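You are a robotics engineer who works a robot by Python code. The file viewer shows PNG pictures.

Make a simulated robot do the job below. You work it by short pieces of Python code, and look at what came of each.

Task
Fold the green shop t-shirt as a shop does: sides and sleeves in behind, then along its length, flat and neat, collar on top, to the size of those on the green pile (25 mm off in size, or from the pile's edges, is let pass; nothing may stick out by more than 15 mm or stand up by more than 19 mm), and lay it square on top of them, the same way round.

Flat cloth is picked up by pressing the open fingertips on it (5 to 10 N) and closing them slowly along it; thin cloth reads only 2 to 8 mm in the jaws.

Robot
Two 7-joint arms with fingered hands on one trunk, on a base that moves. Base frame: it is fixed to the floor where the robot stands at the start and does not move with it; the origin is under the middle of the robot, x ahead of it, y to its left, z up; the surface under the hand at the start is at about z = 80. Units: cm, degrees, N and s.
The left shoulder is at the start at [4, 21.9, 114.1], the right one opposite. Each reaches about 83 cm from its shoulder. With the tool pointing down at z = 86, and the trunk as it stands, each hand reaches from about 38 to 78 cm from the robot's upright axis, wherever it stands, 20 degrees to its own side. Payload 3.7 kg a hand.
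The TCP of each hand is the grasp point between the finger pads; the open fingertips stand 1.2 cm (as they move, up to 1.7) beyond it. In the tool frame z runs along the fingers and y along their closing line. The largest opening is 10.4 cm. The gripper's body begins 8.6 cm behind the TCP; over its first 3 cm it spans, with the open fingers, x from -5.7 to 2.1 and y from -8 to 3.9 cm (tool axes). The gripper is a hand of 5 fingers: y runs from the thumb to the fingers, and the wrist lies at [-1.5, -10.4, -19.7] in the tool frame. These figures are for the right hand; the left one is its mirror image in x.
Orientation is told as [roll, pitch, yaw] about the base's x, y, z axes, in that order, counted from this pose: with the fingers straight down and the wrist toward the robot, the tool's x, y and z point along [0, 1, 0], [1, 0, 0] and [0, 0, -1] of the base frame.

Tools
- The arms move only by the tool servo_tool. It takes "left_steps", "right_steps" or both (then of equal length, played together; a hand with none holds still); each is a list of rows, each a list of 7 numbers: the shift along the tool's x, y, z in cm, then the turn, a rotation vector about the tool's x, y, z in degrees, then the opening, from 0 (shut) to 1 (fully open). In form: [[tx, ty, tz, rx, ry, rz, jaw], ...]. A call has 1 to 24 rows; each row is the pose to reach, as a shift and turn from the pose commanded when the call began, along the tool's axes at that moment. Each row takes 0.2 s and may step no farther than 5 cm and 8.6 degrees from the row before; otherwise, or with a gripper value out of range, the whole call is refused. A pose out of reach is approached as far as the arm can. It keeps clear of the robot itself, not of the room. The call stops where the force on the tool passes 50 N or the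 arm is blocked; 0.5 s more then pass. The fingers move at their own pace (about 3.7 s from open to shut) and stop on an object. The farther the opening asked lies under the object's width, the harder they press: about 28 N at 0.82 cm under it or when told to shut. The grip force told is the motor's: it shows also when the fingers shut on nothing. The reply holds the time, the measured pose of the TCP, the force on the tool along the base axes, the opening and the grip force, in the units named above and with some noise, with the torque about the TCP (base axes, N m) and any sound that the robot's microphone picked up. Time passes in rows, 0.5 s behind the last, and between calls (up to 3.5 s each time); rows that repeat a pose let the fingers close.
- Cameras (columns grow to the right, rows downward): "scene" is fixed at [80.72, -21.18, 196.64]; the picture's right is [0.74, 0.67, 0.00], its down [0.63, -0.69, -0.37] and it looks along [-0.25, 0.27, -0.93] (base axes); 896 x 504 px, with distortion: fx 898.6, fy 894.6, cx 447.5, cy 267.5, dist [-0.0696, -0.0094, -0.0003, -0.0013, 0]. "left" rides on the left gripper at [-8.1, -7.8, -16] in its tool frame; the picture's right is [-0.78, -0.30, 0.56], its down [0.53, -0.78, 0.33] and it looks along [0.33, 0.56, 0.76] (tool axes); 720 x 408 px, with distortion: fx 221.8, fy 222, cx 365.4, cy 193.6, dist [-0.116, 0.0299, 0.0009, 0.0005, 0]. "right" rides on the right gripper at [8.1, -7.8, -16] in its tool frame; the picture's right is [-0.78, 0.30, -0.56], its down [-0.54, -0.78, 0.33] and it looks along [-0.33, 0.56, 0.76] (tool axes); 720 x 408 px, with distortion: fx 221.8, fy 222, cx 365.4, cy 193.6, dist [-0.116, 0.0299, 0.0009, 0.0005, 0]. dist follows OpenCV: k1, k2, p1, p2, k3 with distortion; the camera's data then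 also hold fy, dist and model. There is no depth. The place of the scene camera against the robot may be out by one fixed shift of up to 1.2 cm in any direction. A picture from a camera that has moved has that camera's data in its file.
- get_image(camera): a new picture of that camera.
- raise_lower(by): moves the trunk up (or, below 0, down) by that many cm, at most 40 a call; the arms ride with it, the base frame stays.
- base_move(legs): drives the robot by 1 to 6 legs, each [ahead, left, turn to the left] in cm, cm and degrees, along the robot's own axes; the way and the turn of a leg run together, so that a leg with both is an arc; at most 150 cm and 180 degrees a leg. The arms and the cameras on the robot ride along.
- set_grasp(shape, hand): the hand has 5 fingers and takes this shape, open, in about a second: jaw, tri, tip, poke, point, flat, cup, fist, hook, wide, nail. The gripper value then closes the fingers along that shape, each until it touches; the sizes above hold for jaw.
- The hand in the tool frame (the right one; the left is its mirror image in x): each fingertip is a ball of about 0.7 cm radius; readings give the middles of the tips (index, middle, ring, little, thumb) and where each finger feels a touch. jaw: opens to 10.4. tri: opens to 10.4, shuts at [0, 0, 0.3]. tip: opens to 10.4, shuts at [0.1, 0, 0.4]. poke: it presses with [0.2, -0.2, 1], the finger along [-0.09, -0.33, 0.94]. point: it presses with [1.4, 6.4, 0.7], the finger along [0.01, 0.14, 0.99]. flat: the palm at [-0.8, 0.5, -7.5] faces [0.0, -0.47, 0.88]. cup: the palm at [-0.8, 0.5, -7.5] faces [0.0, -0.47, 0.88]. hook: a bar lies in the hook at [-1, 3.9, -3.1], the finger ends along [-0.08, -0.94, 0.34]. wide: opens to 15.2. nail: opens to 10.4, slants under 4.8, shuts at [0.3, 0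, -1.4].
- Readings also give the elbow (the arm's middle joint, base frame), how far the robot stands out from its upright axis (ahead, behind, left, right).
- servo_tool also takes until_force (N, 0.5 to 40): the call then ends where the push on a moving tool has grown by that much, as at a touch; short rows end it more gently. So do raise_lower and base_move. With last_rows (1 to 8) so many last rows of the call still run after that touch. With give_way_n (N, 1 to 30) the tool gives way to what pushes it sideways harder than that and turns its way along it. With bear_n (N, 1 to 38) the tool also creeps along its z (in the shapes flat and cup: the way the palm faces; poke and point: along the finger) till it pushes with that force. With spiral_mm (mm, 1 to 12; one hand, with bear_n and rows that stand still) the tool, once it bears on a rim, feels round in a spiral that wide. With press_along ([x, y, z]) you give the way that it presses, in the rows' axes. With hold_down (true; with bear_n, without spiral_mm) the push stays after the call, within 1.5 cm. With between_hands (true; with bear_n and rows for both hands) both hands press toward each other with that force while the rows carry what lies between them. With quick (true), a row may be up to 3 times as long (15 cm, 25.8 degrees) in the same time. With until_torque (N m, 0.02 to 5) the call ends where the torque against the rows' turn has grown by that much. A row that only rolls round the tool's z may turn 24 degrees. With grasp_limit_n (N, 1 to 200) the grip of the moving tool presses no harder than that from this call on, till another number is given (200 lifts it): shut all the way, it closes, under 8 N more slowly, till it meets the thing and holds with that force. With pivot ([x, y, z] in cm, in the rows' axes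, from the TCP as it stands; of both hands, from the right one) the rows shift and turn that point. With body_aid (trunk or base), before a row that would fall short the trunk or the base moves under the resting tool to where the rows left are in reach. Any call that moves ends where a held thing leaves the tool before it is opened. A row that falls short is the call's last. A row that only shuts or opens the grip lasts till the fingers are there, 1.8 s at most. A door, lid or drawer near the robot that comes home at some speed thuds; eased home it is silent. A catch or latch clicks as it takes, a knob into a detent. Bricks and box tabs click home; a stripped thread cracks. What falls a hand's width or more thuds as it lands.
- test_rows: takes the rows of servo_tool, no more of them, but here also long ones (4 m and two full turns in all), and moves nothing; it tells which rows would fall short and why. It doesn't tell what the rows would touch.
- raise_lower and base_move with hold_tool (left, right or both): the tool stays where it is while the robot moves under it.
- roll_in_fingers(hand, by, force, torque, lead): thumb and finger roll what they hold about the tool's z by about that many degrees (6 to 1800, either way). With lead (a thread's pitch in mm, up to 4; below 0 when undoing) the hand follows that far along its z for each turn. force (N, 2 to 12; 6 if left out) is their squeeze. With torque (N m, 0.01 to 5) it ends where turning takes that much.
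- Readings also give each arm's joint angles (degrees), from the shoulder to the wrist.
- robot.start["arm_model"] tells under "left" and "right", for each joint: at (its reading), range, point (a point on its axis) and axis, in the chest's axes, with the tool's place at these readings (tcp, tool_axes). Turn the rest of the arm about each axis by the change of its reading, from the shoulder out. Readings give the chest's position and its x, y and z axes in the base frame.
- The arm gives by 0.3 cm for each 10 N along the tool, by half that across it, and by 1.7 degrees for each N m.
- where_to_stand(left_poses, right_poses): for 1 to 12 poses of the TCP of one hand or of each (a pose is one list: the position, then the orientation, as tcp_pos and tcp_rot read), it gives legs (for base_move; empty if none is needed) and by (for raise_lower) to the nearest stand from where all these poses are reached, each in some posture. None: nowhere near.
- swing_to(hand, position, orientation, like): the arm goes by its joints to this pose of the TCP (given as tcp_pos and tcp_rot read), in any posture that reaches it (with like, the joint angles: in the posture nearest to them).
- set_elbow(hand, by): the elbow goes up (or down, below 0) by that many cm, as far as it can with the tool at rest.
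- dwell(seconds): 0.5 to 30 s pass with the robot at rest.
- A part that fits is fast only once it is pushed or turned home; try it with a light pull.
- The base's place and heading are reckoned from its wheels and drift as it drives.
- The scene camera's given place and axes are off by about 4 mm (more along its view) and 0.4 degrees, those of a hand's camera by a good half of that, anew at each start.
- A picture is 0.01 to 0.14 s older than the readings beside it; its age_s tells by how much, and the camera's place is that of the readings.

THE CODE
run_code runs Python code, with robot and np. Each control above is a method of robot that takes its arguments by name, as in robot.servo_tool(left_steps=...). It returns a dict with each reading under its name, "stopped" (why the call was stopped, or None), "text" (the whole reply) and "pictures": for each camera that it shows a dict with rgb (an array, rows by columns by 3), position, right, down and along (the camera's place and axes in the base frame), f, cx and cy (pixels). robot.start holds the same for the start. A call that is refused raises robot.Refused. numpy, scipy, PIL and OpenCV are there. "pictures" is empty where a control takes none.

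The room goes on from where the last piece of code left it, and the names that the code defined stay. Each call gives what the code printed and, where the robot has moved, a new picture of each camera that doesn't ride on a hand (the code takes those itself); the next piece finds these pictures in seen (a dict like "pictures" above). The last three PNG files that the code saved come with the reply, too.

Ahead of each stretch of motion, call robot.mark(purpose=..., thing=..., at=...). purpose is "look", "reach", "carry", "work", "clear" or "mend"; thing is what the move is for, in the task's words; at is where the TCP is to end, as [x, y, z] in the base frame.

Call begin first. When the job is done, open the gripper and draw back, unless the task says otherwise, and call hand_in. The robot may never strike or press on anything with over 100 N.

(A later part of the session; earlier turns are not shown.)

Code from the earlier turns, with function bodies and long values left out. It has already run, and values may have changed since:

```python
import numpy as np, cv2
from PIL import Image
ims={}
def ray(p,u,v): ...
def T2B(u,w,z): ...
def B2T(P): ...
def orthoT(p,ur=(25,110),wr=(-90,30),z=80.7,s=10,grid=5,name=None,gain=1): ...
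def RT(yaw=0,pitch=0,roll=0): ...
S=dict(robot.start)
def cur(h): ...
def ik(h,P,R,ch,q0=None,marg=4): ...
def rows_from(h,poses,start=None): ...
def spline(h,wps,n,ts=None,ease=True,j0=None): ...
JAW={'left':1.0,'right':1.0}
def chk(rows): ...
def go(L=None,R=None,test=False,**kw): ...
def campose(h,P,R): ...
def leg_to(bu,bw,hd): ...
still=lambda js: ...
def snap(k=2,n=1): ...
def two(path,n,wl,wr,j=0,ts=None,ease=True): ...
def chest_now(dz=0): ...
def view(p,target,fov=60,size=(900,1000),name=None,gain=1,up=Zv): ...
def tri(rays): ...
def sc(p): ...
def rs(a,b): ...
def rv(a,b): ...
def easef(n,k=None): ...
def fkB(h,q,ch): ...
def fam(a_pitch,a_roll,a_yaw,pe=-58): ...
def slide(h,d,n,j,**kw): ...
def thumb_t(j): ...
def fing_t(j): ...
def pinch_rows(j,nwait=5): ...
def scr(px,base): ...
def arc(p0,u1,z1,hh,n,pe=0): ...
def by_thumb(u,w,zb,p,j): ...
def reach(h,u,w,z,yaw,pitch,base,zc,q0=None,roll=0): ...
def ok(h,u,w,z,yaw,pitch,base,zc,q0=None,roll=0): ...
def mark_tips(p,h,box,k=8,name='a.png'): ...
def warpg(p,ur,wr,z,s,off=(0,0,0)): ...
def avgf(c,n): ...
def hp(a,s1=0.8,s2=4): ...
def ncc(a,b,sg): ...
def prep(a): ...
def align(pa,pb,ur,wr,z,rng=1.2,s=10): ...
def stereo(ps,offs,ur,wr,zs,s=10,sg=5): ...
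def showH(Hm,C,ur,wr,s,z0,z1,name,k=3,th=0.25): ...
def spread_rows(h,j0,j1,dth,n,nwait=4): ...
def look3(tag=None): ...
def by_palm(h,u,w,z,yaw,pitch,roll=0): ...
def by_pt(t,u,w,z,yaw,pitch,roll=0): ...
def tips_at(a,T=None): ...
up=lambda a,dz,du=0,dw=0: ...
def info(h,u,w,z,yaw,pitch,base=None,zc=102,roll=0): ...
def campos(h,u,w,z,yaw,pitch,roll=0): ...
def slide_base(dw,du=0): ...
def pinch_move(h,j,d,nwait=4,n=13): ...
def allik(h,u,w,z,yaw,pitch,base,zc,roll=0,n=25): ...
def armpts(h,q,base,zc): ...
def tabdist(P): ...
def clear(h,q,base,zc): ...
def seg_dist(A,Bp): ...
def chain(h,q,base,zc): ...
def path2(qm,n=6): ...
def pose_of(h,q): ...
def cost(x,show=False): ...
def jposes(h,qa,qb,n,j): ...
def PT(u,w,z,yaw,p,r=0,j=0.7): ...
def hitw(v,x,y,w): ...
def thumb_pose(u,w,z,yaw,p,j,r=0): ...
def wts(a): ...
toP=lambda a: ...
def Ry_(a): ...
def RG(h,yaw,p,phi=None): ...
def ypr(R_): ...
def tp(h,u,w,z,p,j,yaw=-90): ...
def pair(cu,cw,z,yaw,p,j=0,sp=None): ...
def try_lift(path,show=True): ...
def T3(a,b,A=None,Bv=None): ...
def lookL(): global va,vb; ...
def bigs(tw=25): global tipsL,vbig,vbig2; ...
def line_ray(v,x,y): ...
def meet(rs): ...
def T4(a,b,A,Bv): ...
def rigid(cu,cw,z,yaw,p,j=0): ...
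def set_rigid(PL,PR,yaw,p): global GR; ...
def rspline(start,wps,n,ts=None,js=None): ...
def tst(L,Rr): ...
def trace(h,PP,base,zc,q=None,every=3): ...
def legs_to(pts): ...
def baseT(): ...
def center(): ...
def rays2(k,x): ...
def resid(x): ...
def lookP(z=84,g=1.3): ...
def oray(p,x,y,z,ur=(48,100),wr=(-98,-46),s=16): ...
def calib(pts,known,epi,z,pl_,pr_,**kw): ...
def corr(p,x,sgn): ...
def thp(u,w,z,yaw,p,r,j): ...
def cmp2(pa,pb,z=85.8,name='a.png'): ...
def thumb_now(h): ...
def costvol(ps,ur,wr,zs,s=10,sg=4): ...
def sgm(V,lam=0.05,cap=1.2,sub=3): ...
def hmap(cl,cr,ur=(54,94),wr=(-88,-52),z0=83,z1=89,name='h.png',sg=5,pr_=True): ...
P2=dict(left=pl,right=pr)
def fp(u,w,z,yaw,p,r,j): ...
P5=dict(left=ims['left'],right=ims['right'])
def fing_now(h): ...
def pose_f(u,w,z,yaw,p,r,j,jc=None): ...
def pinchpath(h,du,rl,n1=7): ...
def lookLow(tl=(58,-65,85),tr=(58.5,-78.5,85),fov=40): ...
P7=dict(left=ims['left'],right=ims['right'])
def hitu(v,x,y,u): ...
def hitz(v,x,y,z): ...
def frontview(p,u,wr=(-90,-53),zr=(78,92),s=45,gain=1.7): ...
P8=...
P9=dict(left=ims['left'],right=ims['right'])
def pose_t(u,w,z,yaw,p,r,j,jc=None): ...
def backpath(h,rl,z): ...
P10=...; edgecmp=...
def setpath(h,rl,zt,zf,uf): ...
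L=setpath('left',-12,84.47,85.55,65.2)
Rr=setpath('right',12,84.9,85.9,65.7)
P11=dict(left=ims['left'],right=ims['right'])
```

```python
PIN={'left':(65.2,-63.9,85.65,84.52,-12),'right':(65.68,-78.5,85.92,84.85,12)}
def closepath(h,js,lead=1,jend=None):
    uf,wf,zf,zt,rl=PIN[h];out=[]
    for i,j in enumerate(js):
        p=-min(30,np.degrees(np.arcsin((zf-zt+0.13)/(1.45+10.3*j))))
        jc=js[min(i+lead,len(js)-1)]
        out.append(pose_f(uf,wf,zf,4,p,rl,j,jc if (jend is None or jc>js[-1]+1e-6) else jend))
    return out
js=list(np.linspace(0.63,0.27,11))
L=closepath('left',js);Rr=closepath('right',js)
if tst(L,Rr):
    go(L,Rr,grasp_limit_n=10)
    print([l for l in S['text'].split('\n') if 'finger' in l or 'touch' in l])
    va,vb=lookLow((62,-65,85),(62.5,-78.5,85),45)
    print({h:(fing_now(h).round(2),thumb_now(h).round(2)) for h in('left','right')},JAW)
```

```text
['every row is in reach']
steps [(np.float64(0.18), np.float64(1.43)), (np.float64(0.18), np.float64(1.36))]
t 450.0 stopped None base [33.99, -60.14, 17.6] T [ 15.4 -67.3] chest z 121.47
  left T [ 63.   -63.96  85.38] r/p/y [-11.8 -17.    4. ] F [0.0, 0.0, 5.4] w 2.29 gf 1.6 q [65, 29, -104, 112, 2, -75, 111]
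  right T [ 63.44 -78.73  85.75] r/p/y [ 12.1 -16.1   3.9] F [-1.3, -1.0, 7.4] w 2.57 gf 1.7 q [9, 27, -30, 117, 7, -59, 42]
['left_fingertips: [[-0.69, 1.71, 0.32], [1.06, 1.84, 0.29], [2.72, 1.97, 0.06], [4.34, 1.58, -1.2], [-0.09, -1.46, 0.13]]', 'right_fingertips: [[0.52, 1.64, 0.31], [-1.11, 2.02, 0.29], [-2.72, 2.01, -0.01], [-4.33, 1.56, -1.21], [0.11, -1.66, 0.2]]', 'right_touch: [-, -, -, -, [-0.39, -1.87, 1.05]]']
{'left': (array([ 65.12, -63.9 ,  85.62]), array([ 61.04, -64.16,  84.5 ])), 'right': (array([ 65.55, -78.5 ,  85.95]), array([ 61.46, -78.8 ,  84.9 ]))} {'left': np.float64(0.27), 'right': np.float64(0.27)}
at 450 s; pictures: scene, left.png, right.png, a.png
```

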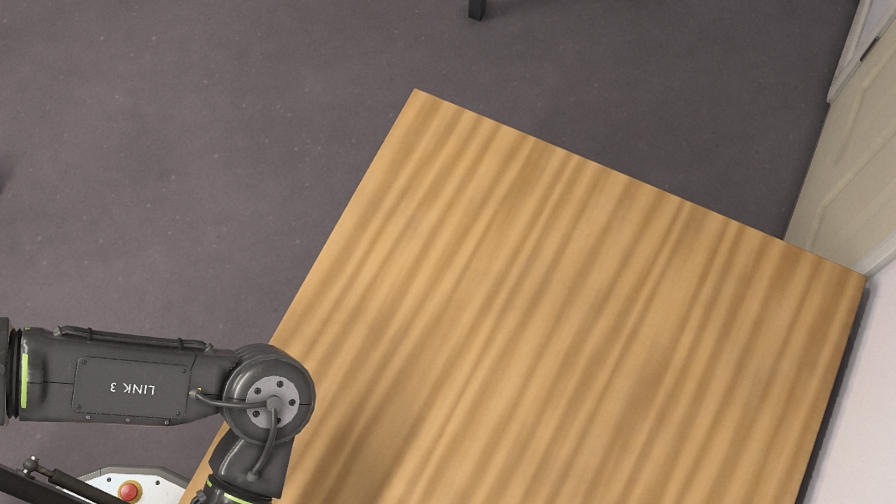

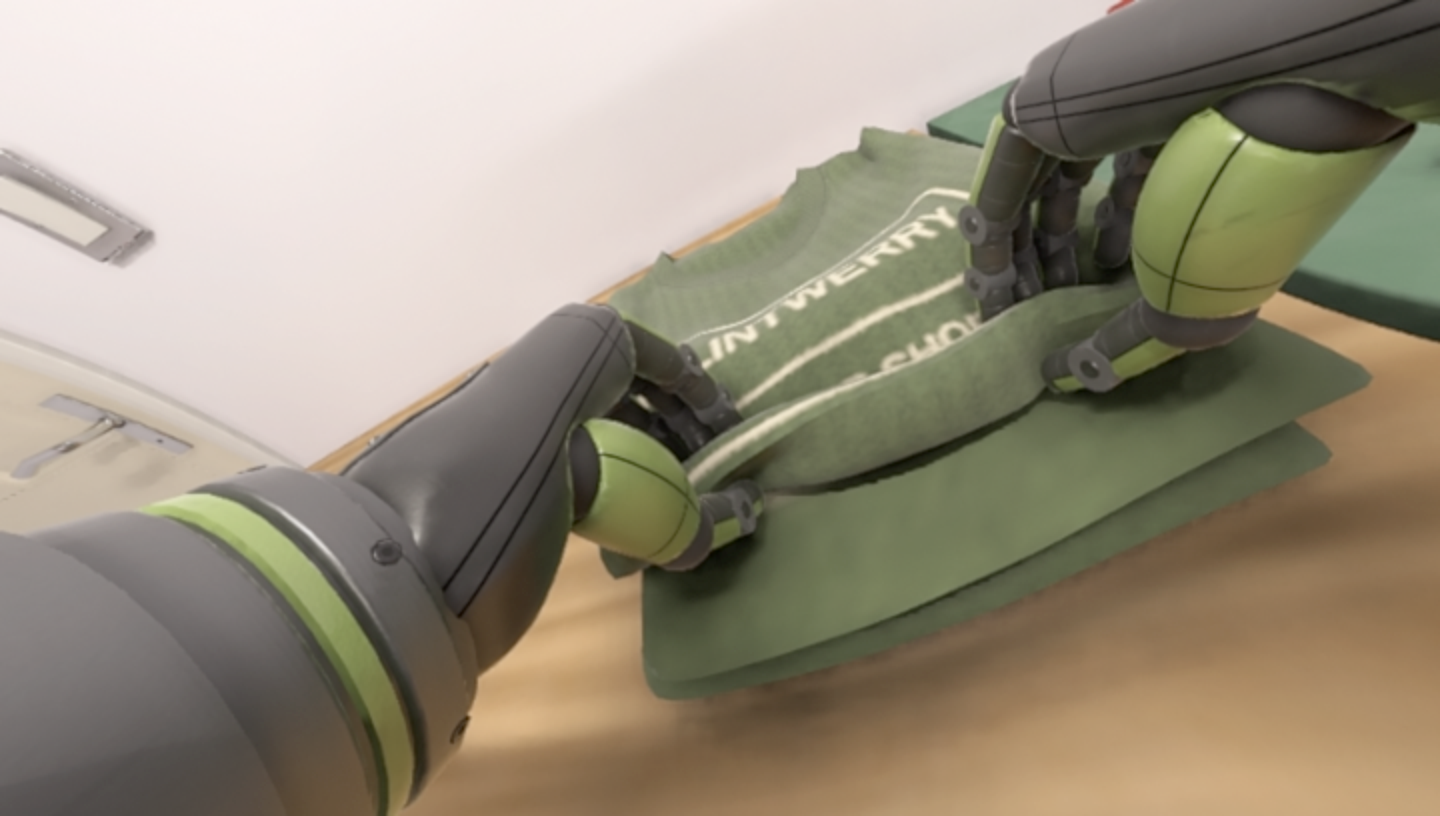

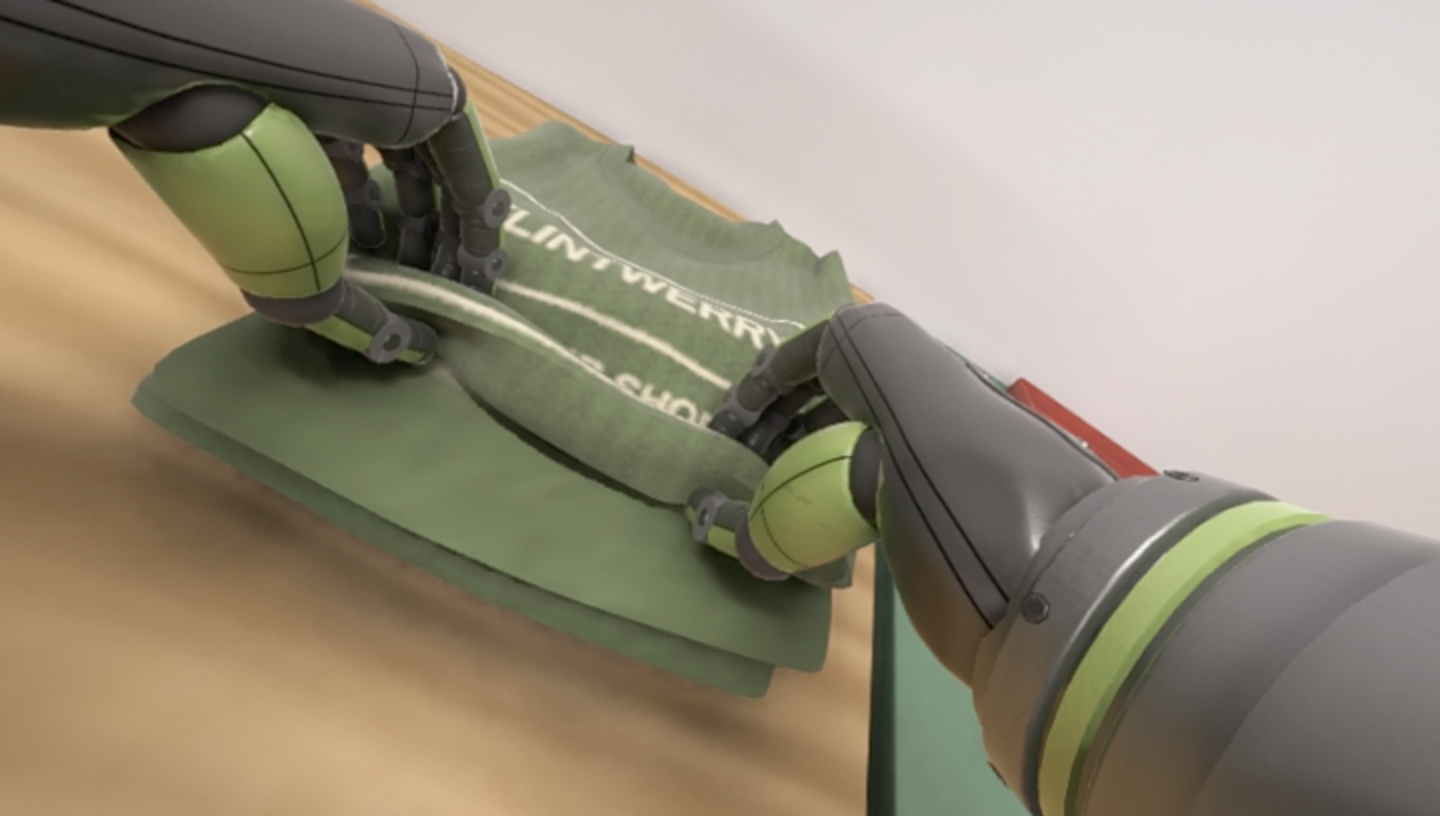

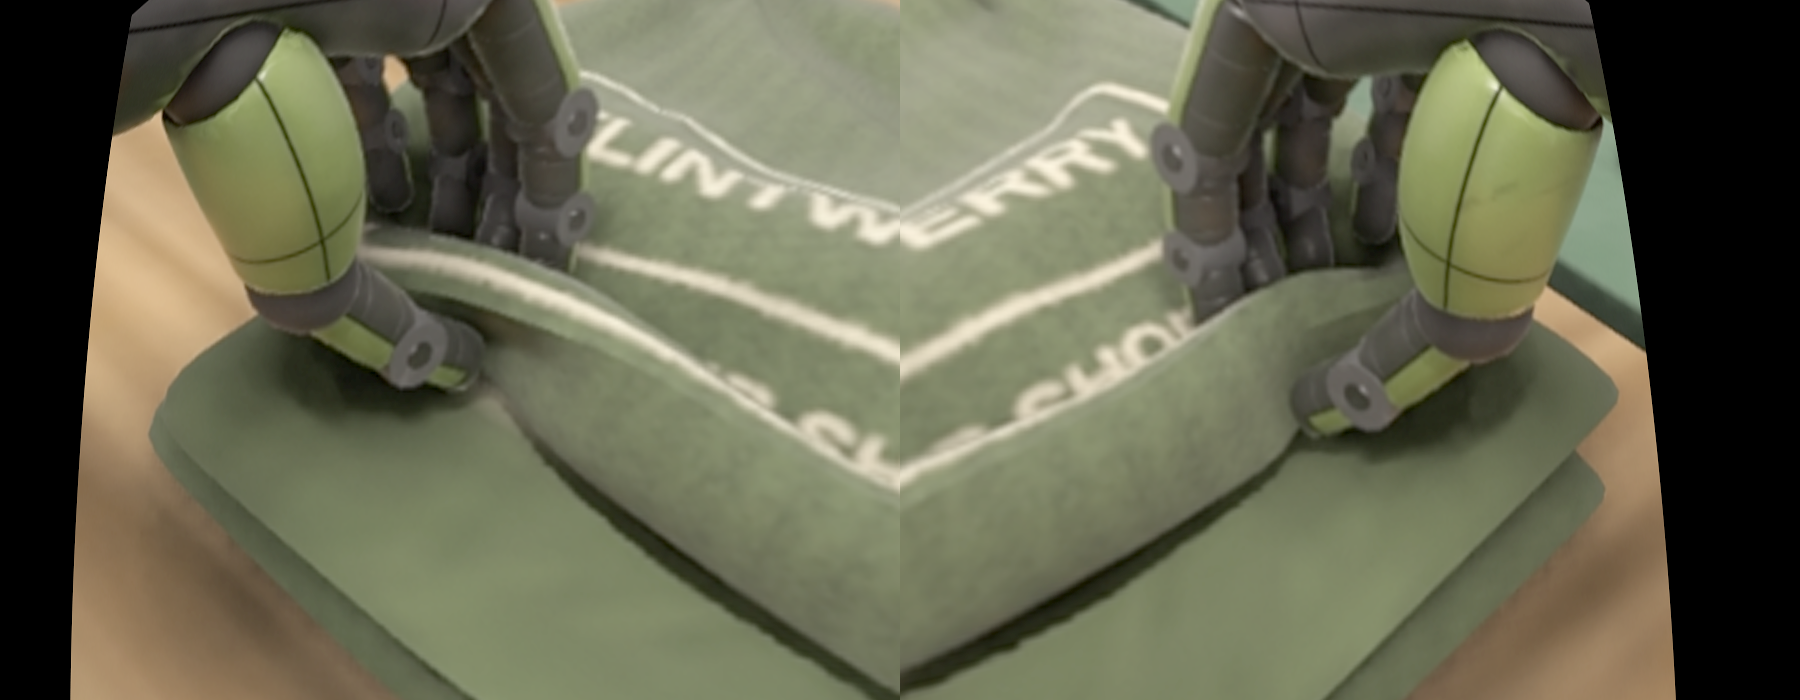

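```python
js=[0.25,0.22,0.19,0.16,0.13,0.11,0.11,0.11,0.11]
L=closepath('left',js,jend=0);Rr=closepath('right',js,jend=0)
if tst(L,Rr):
    go(L,Rr,grasp_limit_n=10)
    print([l for l in S['text'].split('\n') if 'finger' in l or 'touch' in l])
    va,vb=lookLow((63,-65,85),(63.5,-78.5,85),45)
    P12=dict(left=ims['left'],right=ims['right'])
```

```text
['every row is in reach']
steps [(np.float64(0.19), np.float64(2.86)), (np.float64(0.24), np.float64(2.69))]
t 452.3 stopped None base [33.99, -60.13, 17.6] T [ 15.4 -67.3] chest z 121.52
  left T [ 63.82 -63.92  85.42] r/p/y [-12.2 -29.3   3.9] F [-1.3, -0.7, 6.1] w 1.17 gf 10.3 q [61, 28, -108, 110, -16, -78, 116]
  right T [ 64.3  -78.65  85.61] r/p/y [ 11.9 -27.8   4.1] F [-2.2, -1.6, 5.9] w 1.59 gf 9.7 q [2, 25, -28, 115, -6, -43, 43]
['left_fingertips: [[-0.62, 1.12, 0.38], [1.14, 1.42, 0.38], [2.72, 1.28, 0.11], [4.31, 1.19, -1.25], [-0.06, -0.8, 0.16]]', 'right_fingertips: [[0.63, 1.15, 0.28], [-1.15, 1.32, 0.32], [-2.81, 1.56, -0.06], [-4.19, 1.14, -1.17], [0.15, -0.87, -0.04]]']
at 453 s; pictures: scene, left.png, right.png, a.png
```

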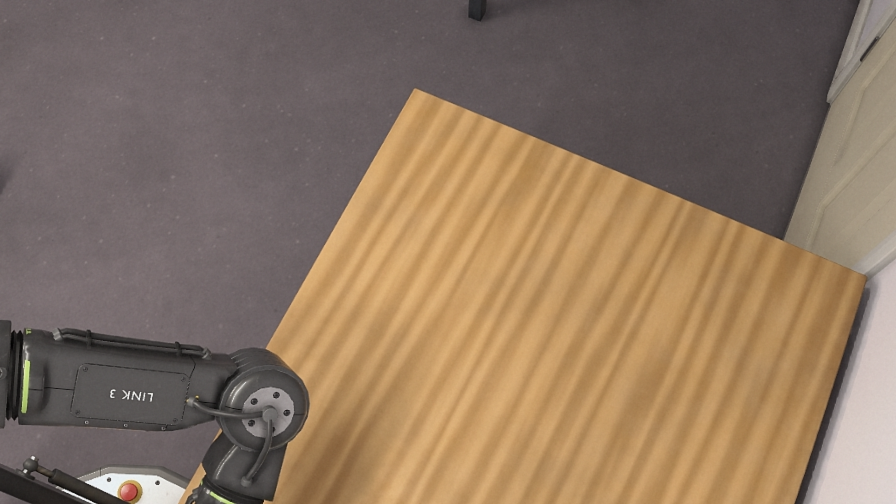

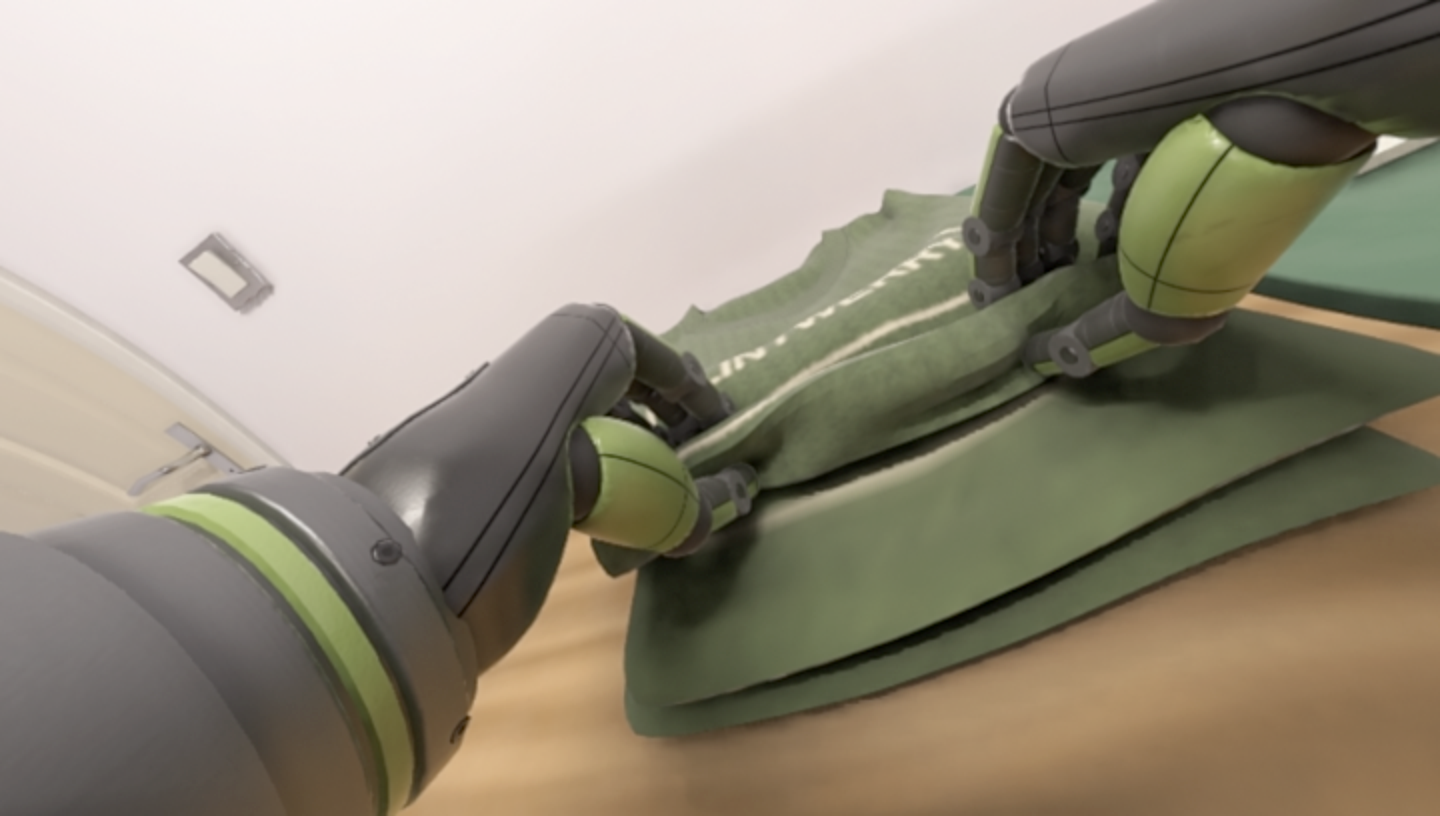

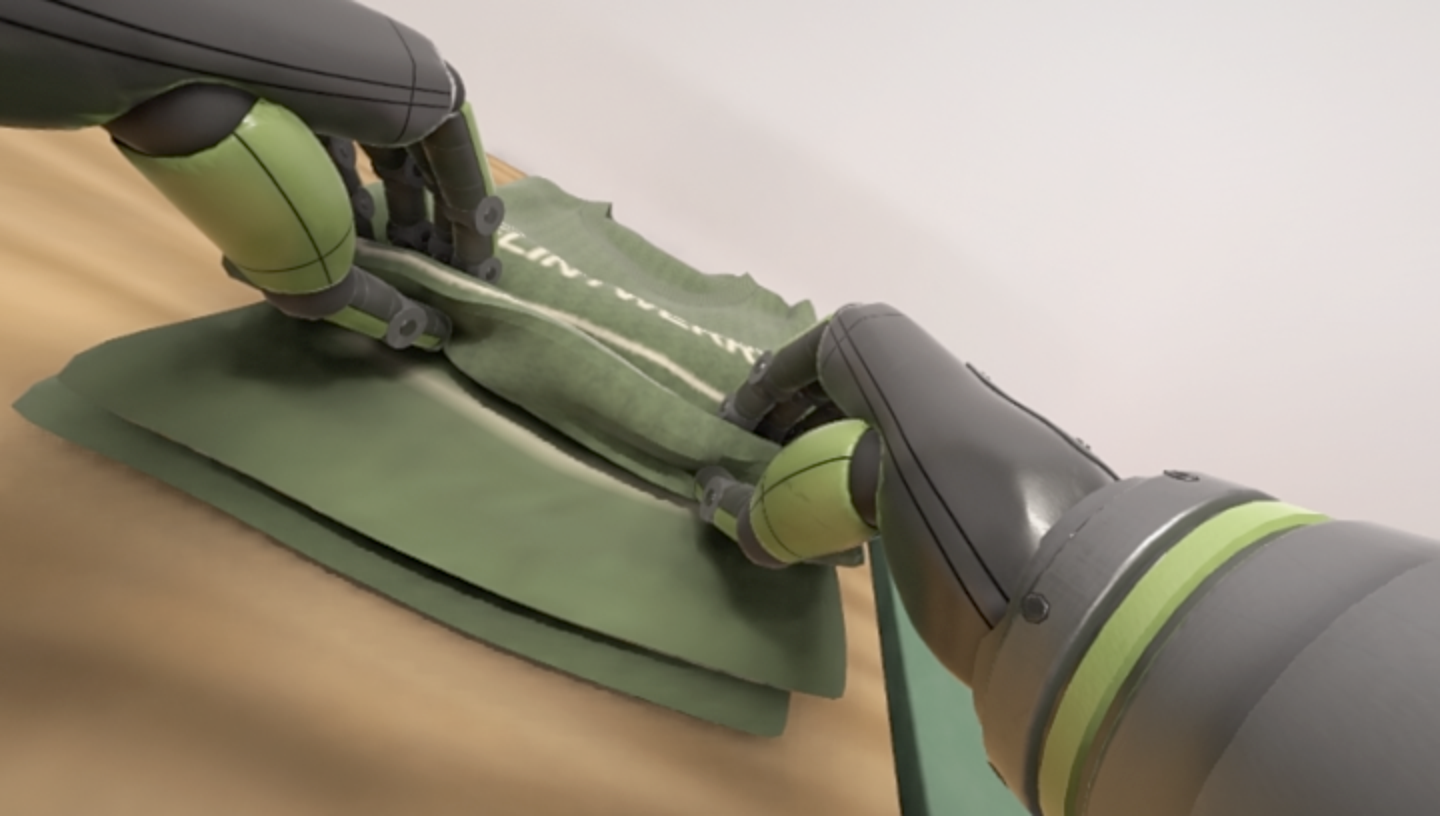

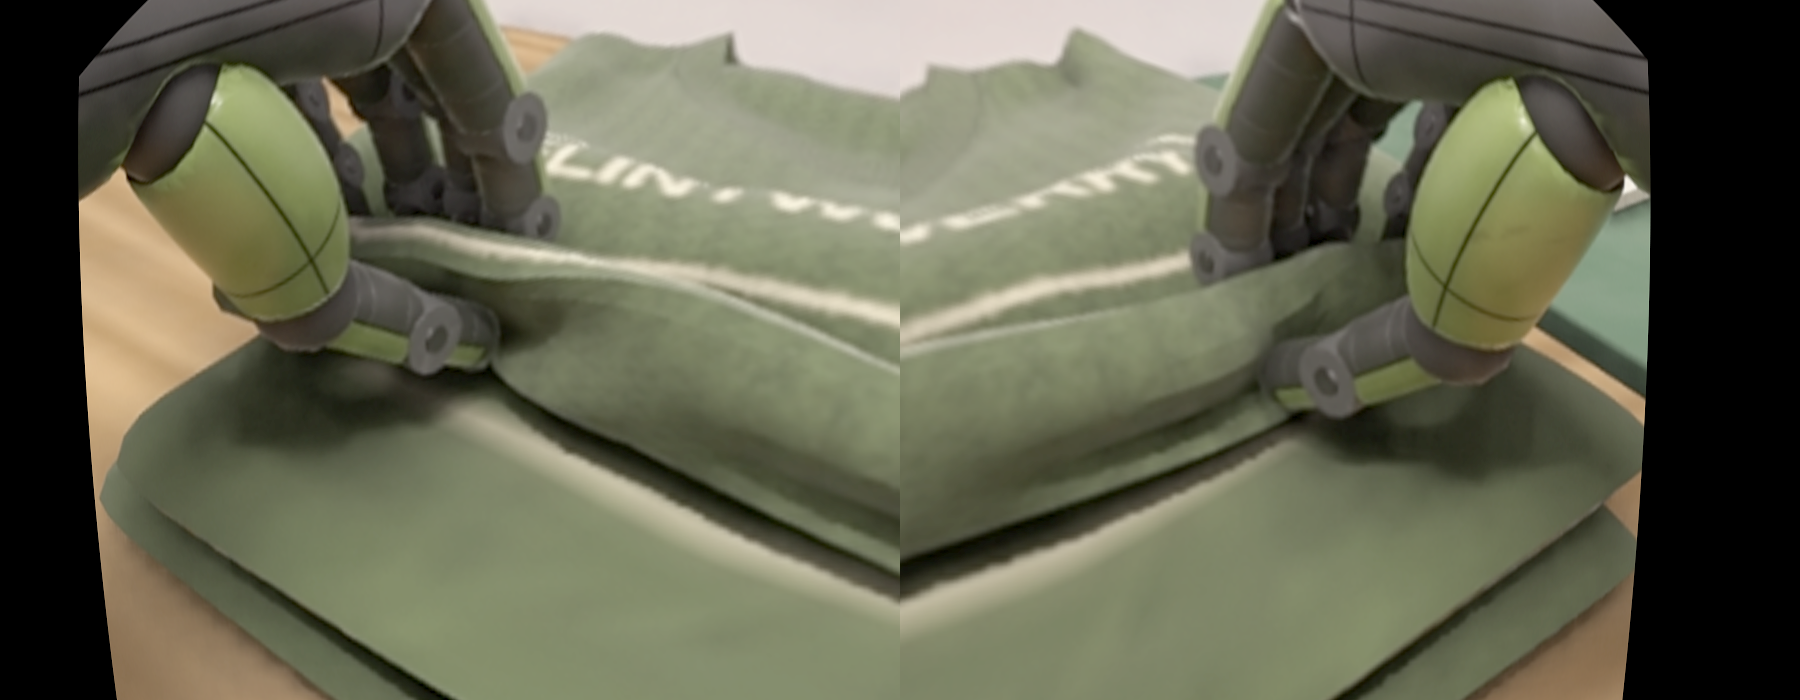

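```python
edgecmp([P2,P10,P11,P12],z=82.8,ur=(52,66));print(B2T(P12['left']['position']))
```

```text
[ 48.95308299 -69.36633669  96.73      ]
at 453 s; pictures: a.png
```

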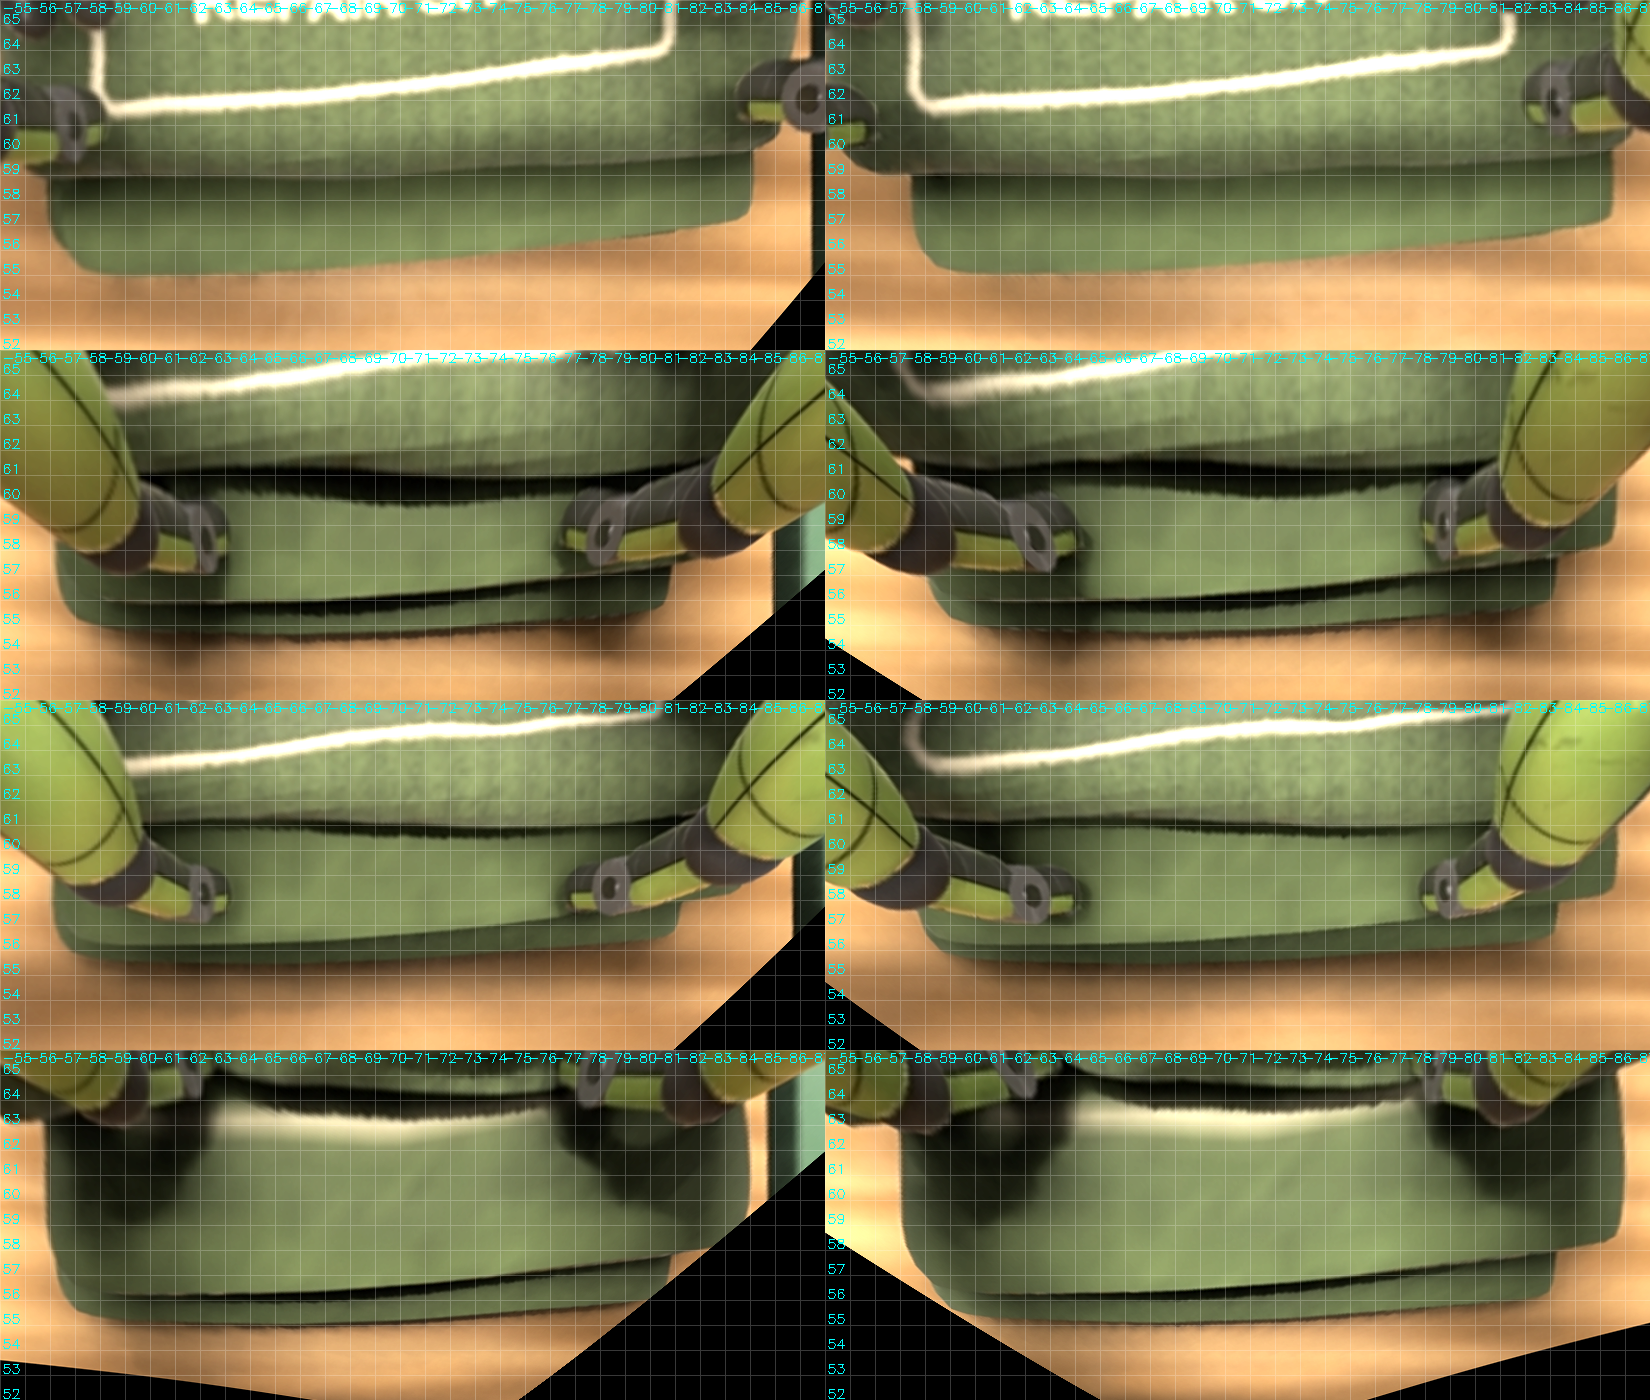

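```python
JAW['left']=JAW['right']=0
pL=B2T(cur('left')[0]);pR=B2T(cur('right')[0])
L=spline('left',[[pL[0]-0.5,pL[1]-0.05,86.3,4,-29,-12,0],[pL[0]-3.2,pL[1]-0.3,86.4,4,-24,-12,0]],10,j0=0)
Rr=spline('right',[[pR[0]-0.5,pR[1]-0.05,86.55,4,-28,12,0],[pR[0]-3.0,pR[1]-0.3,86.65,4,-24,12,0]],10,j0=0)
if tst(L,Rr):
    robot.mark(purpose='work',thing='square the green t-shirt with the pile',at=[float(x) for x in T2B(pL[0]-6.2,pL[1]-0.5,86)])
    go(L,Rr)
    lookP(85)
    P13=dict(left=ims['left'],right=ims['right'])
```

```text
['every row is in reach']
steps [(np.float64(0.57), np.float64(1.15)), (np.float64(0.55), np.float64(1.02))]
t 457.0 stopped None base [33.99, -60.13, 17.6] T [ 15.4 -67.3] chest z 121.44
  left T [ 60.73 -64.24  86.14] r/p/y [-12.2 -23.9   4.2] F [1.1, -0.1, 0.0] w 0.91 gf 9.7 q [62, 29, -107, 117, -10, -83, 114]
  right T [ 61.45 -78.99  86.36] r/p/y [ 12.2 -24.1   3.9] F [0.9, 0.1, 0.6] w 1.38 gf 10.0 q [0, 27, -28, 122, -3, -50, 43]
at 458 s; pictures: scene, a.png, left.png, right.png
```

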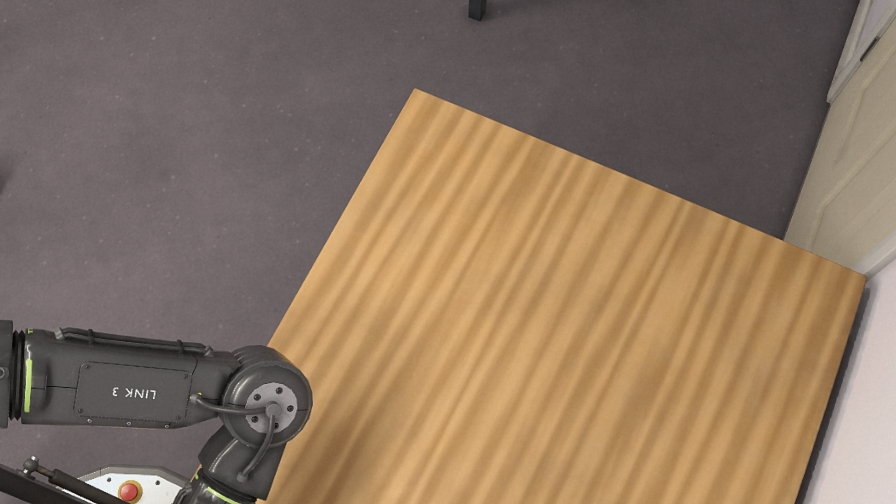

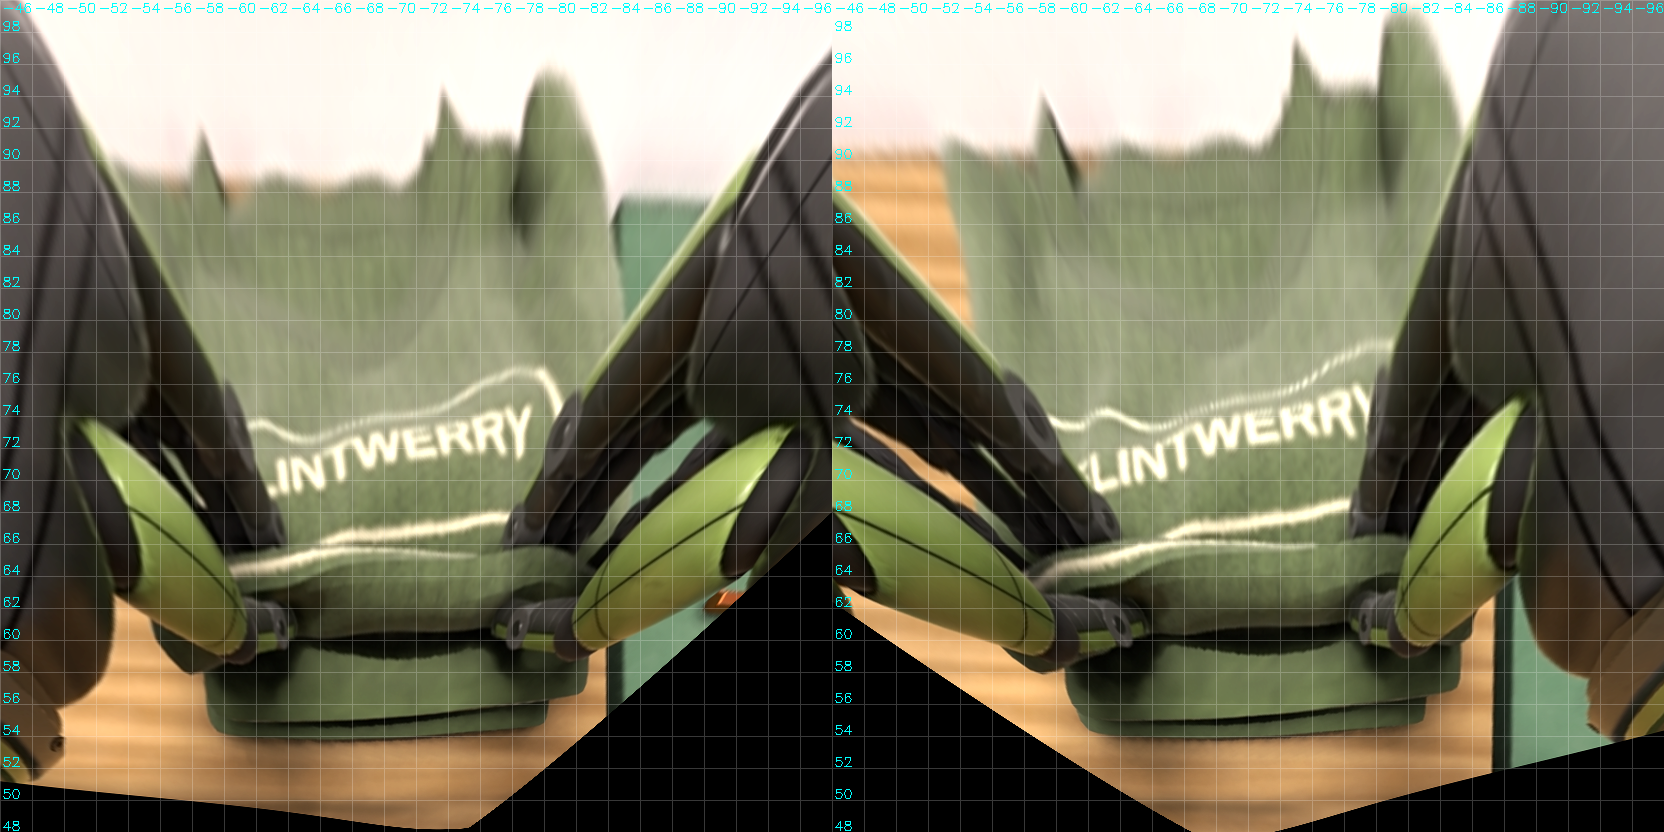

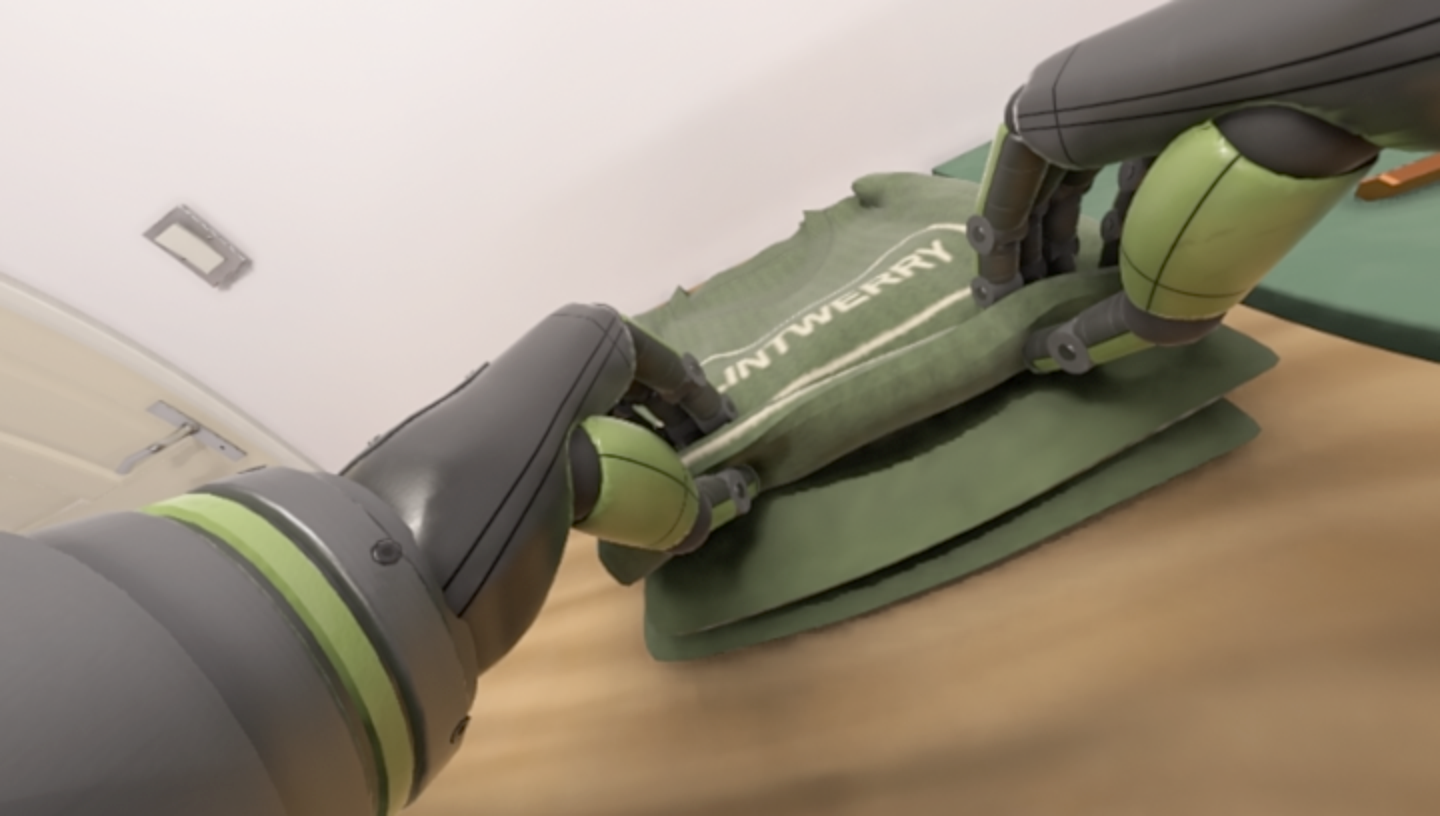

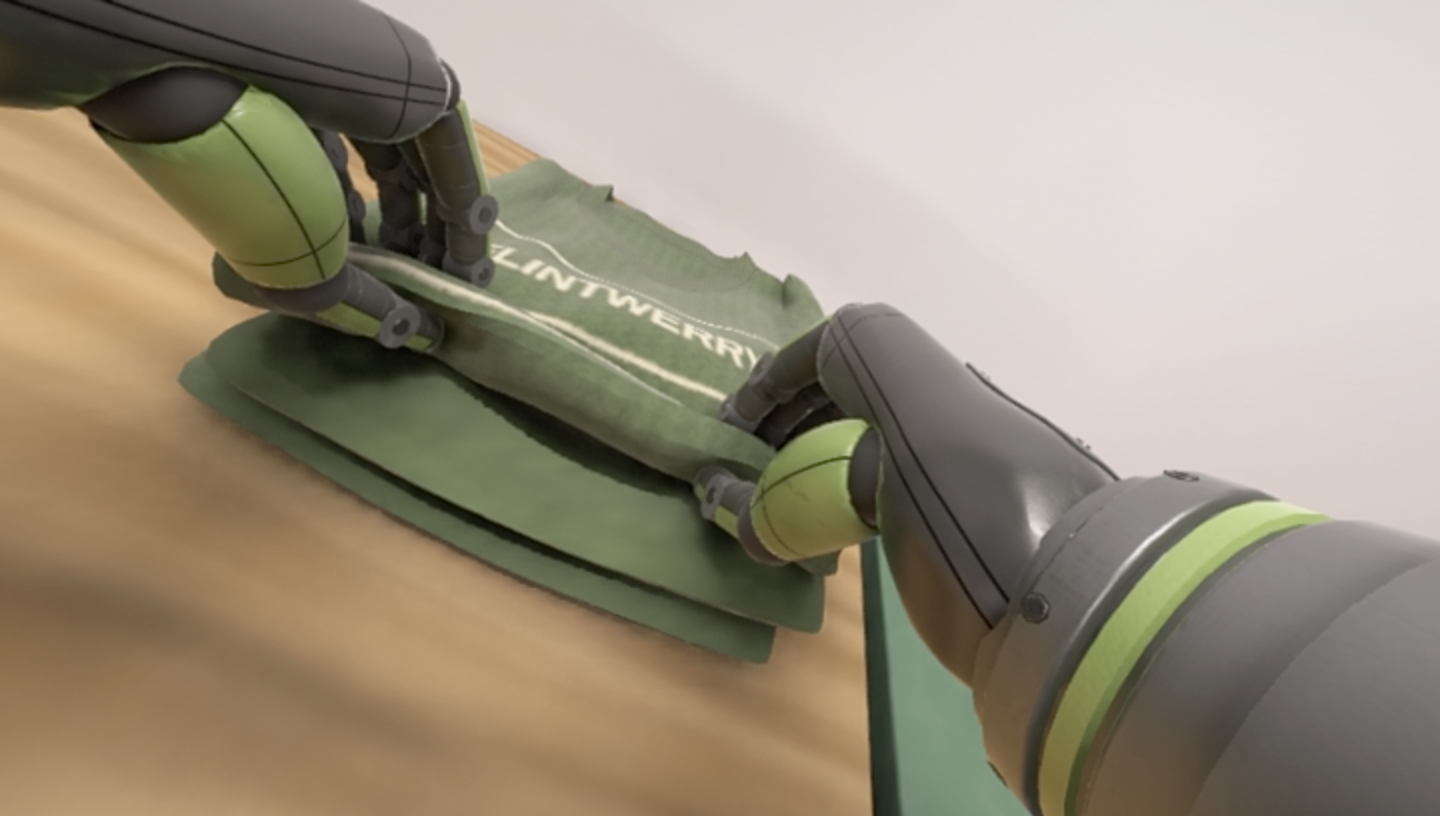

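```python
rows=[]
for p_ in(P11,P12,P13):
    rows.append(np.hstack([view(p_[c],T2B(86,-69,85),fov=17,size=(950,330),gain=1.5)['rgb'] for c in('left','right')]))
Image.fromarray(np.vstack(rows)).save('a.png')
def trpix(P_,a,b):
    X,e=tri([(P_['left']['position'],ray(P_['left'],a[0]/2,a[1]/2)),(P_['right']['position'],ray(P_['right'],b[0]/2,b[1]/2))]);return B2T(X).round(1),round(e,2)
print(trpix(P12,(695,305),(611,202)),trpix(P13,(682,286),(612,186)))
print(trpix(P12,(828,230),(748,274)),trpix(P13,(806,211),(747,253)))
print(trpix(P11,(643,211),(655,102)),trpix(P11,(778,125),(800,180)))
print('corner',hitz(P12['left'],612/2,575/2,84.3),hitz(P13['left'],628/2,583/2,84.3),hitz(P12['right'],862/2,563/2,84.3),hitz(P13['right'],835/2,572/2,84.3))
```

```text
(array([104.4, -56.8,  82.2]), np.float64(0.41)) (array([ 99.7, -57.2,  82.6]), np.float64(0.47))
(array([106.1, -76.1,  82.5]), np.float64(0.52)) (array([105.3, -75. ,  82. ]), np.float64(0.62))
(array([103. , -57.2,  80.6]), np.float64(0.43)) (array([107.9, -76.1,  79.9]), np.float64(0.55))
corner [ 61.76 -56.71  84.3 ] [ 58.54 -57.26  84.3 ] [ 64.52 -87.13  84.3 ] [ 60.98 -86.41  84.3 ]
at 458 s; pictures: a.png
```

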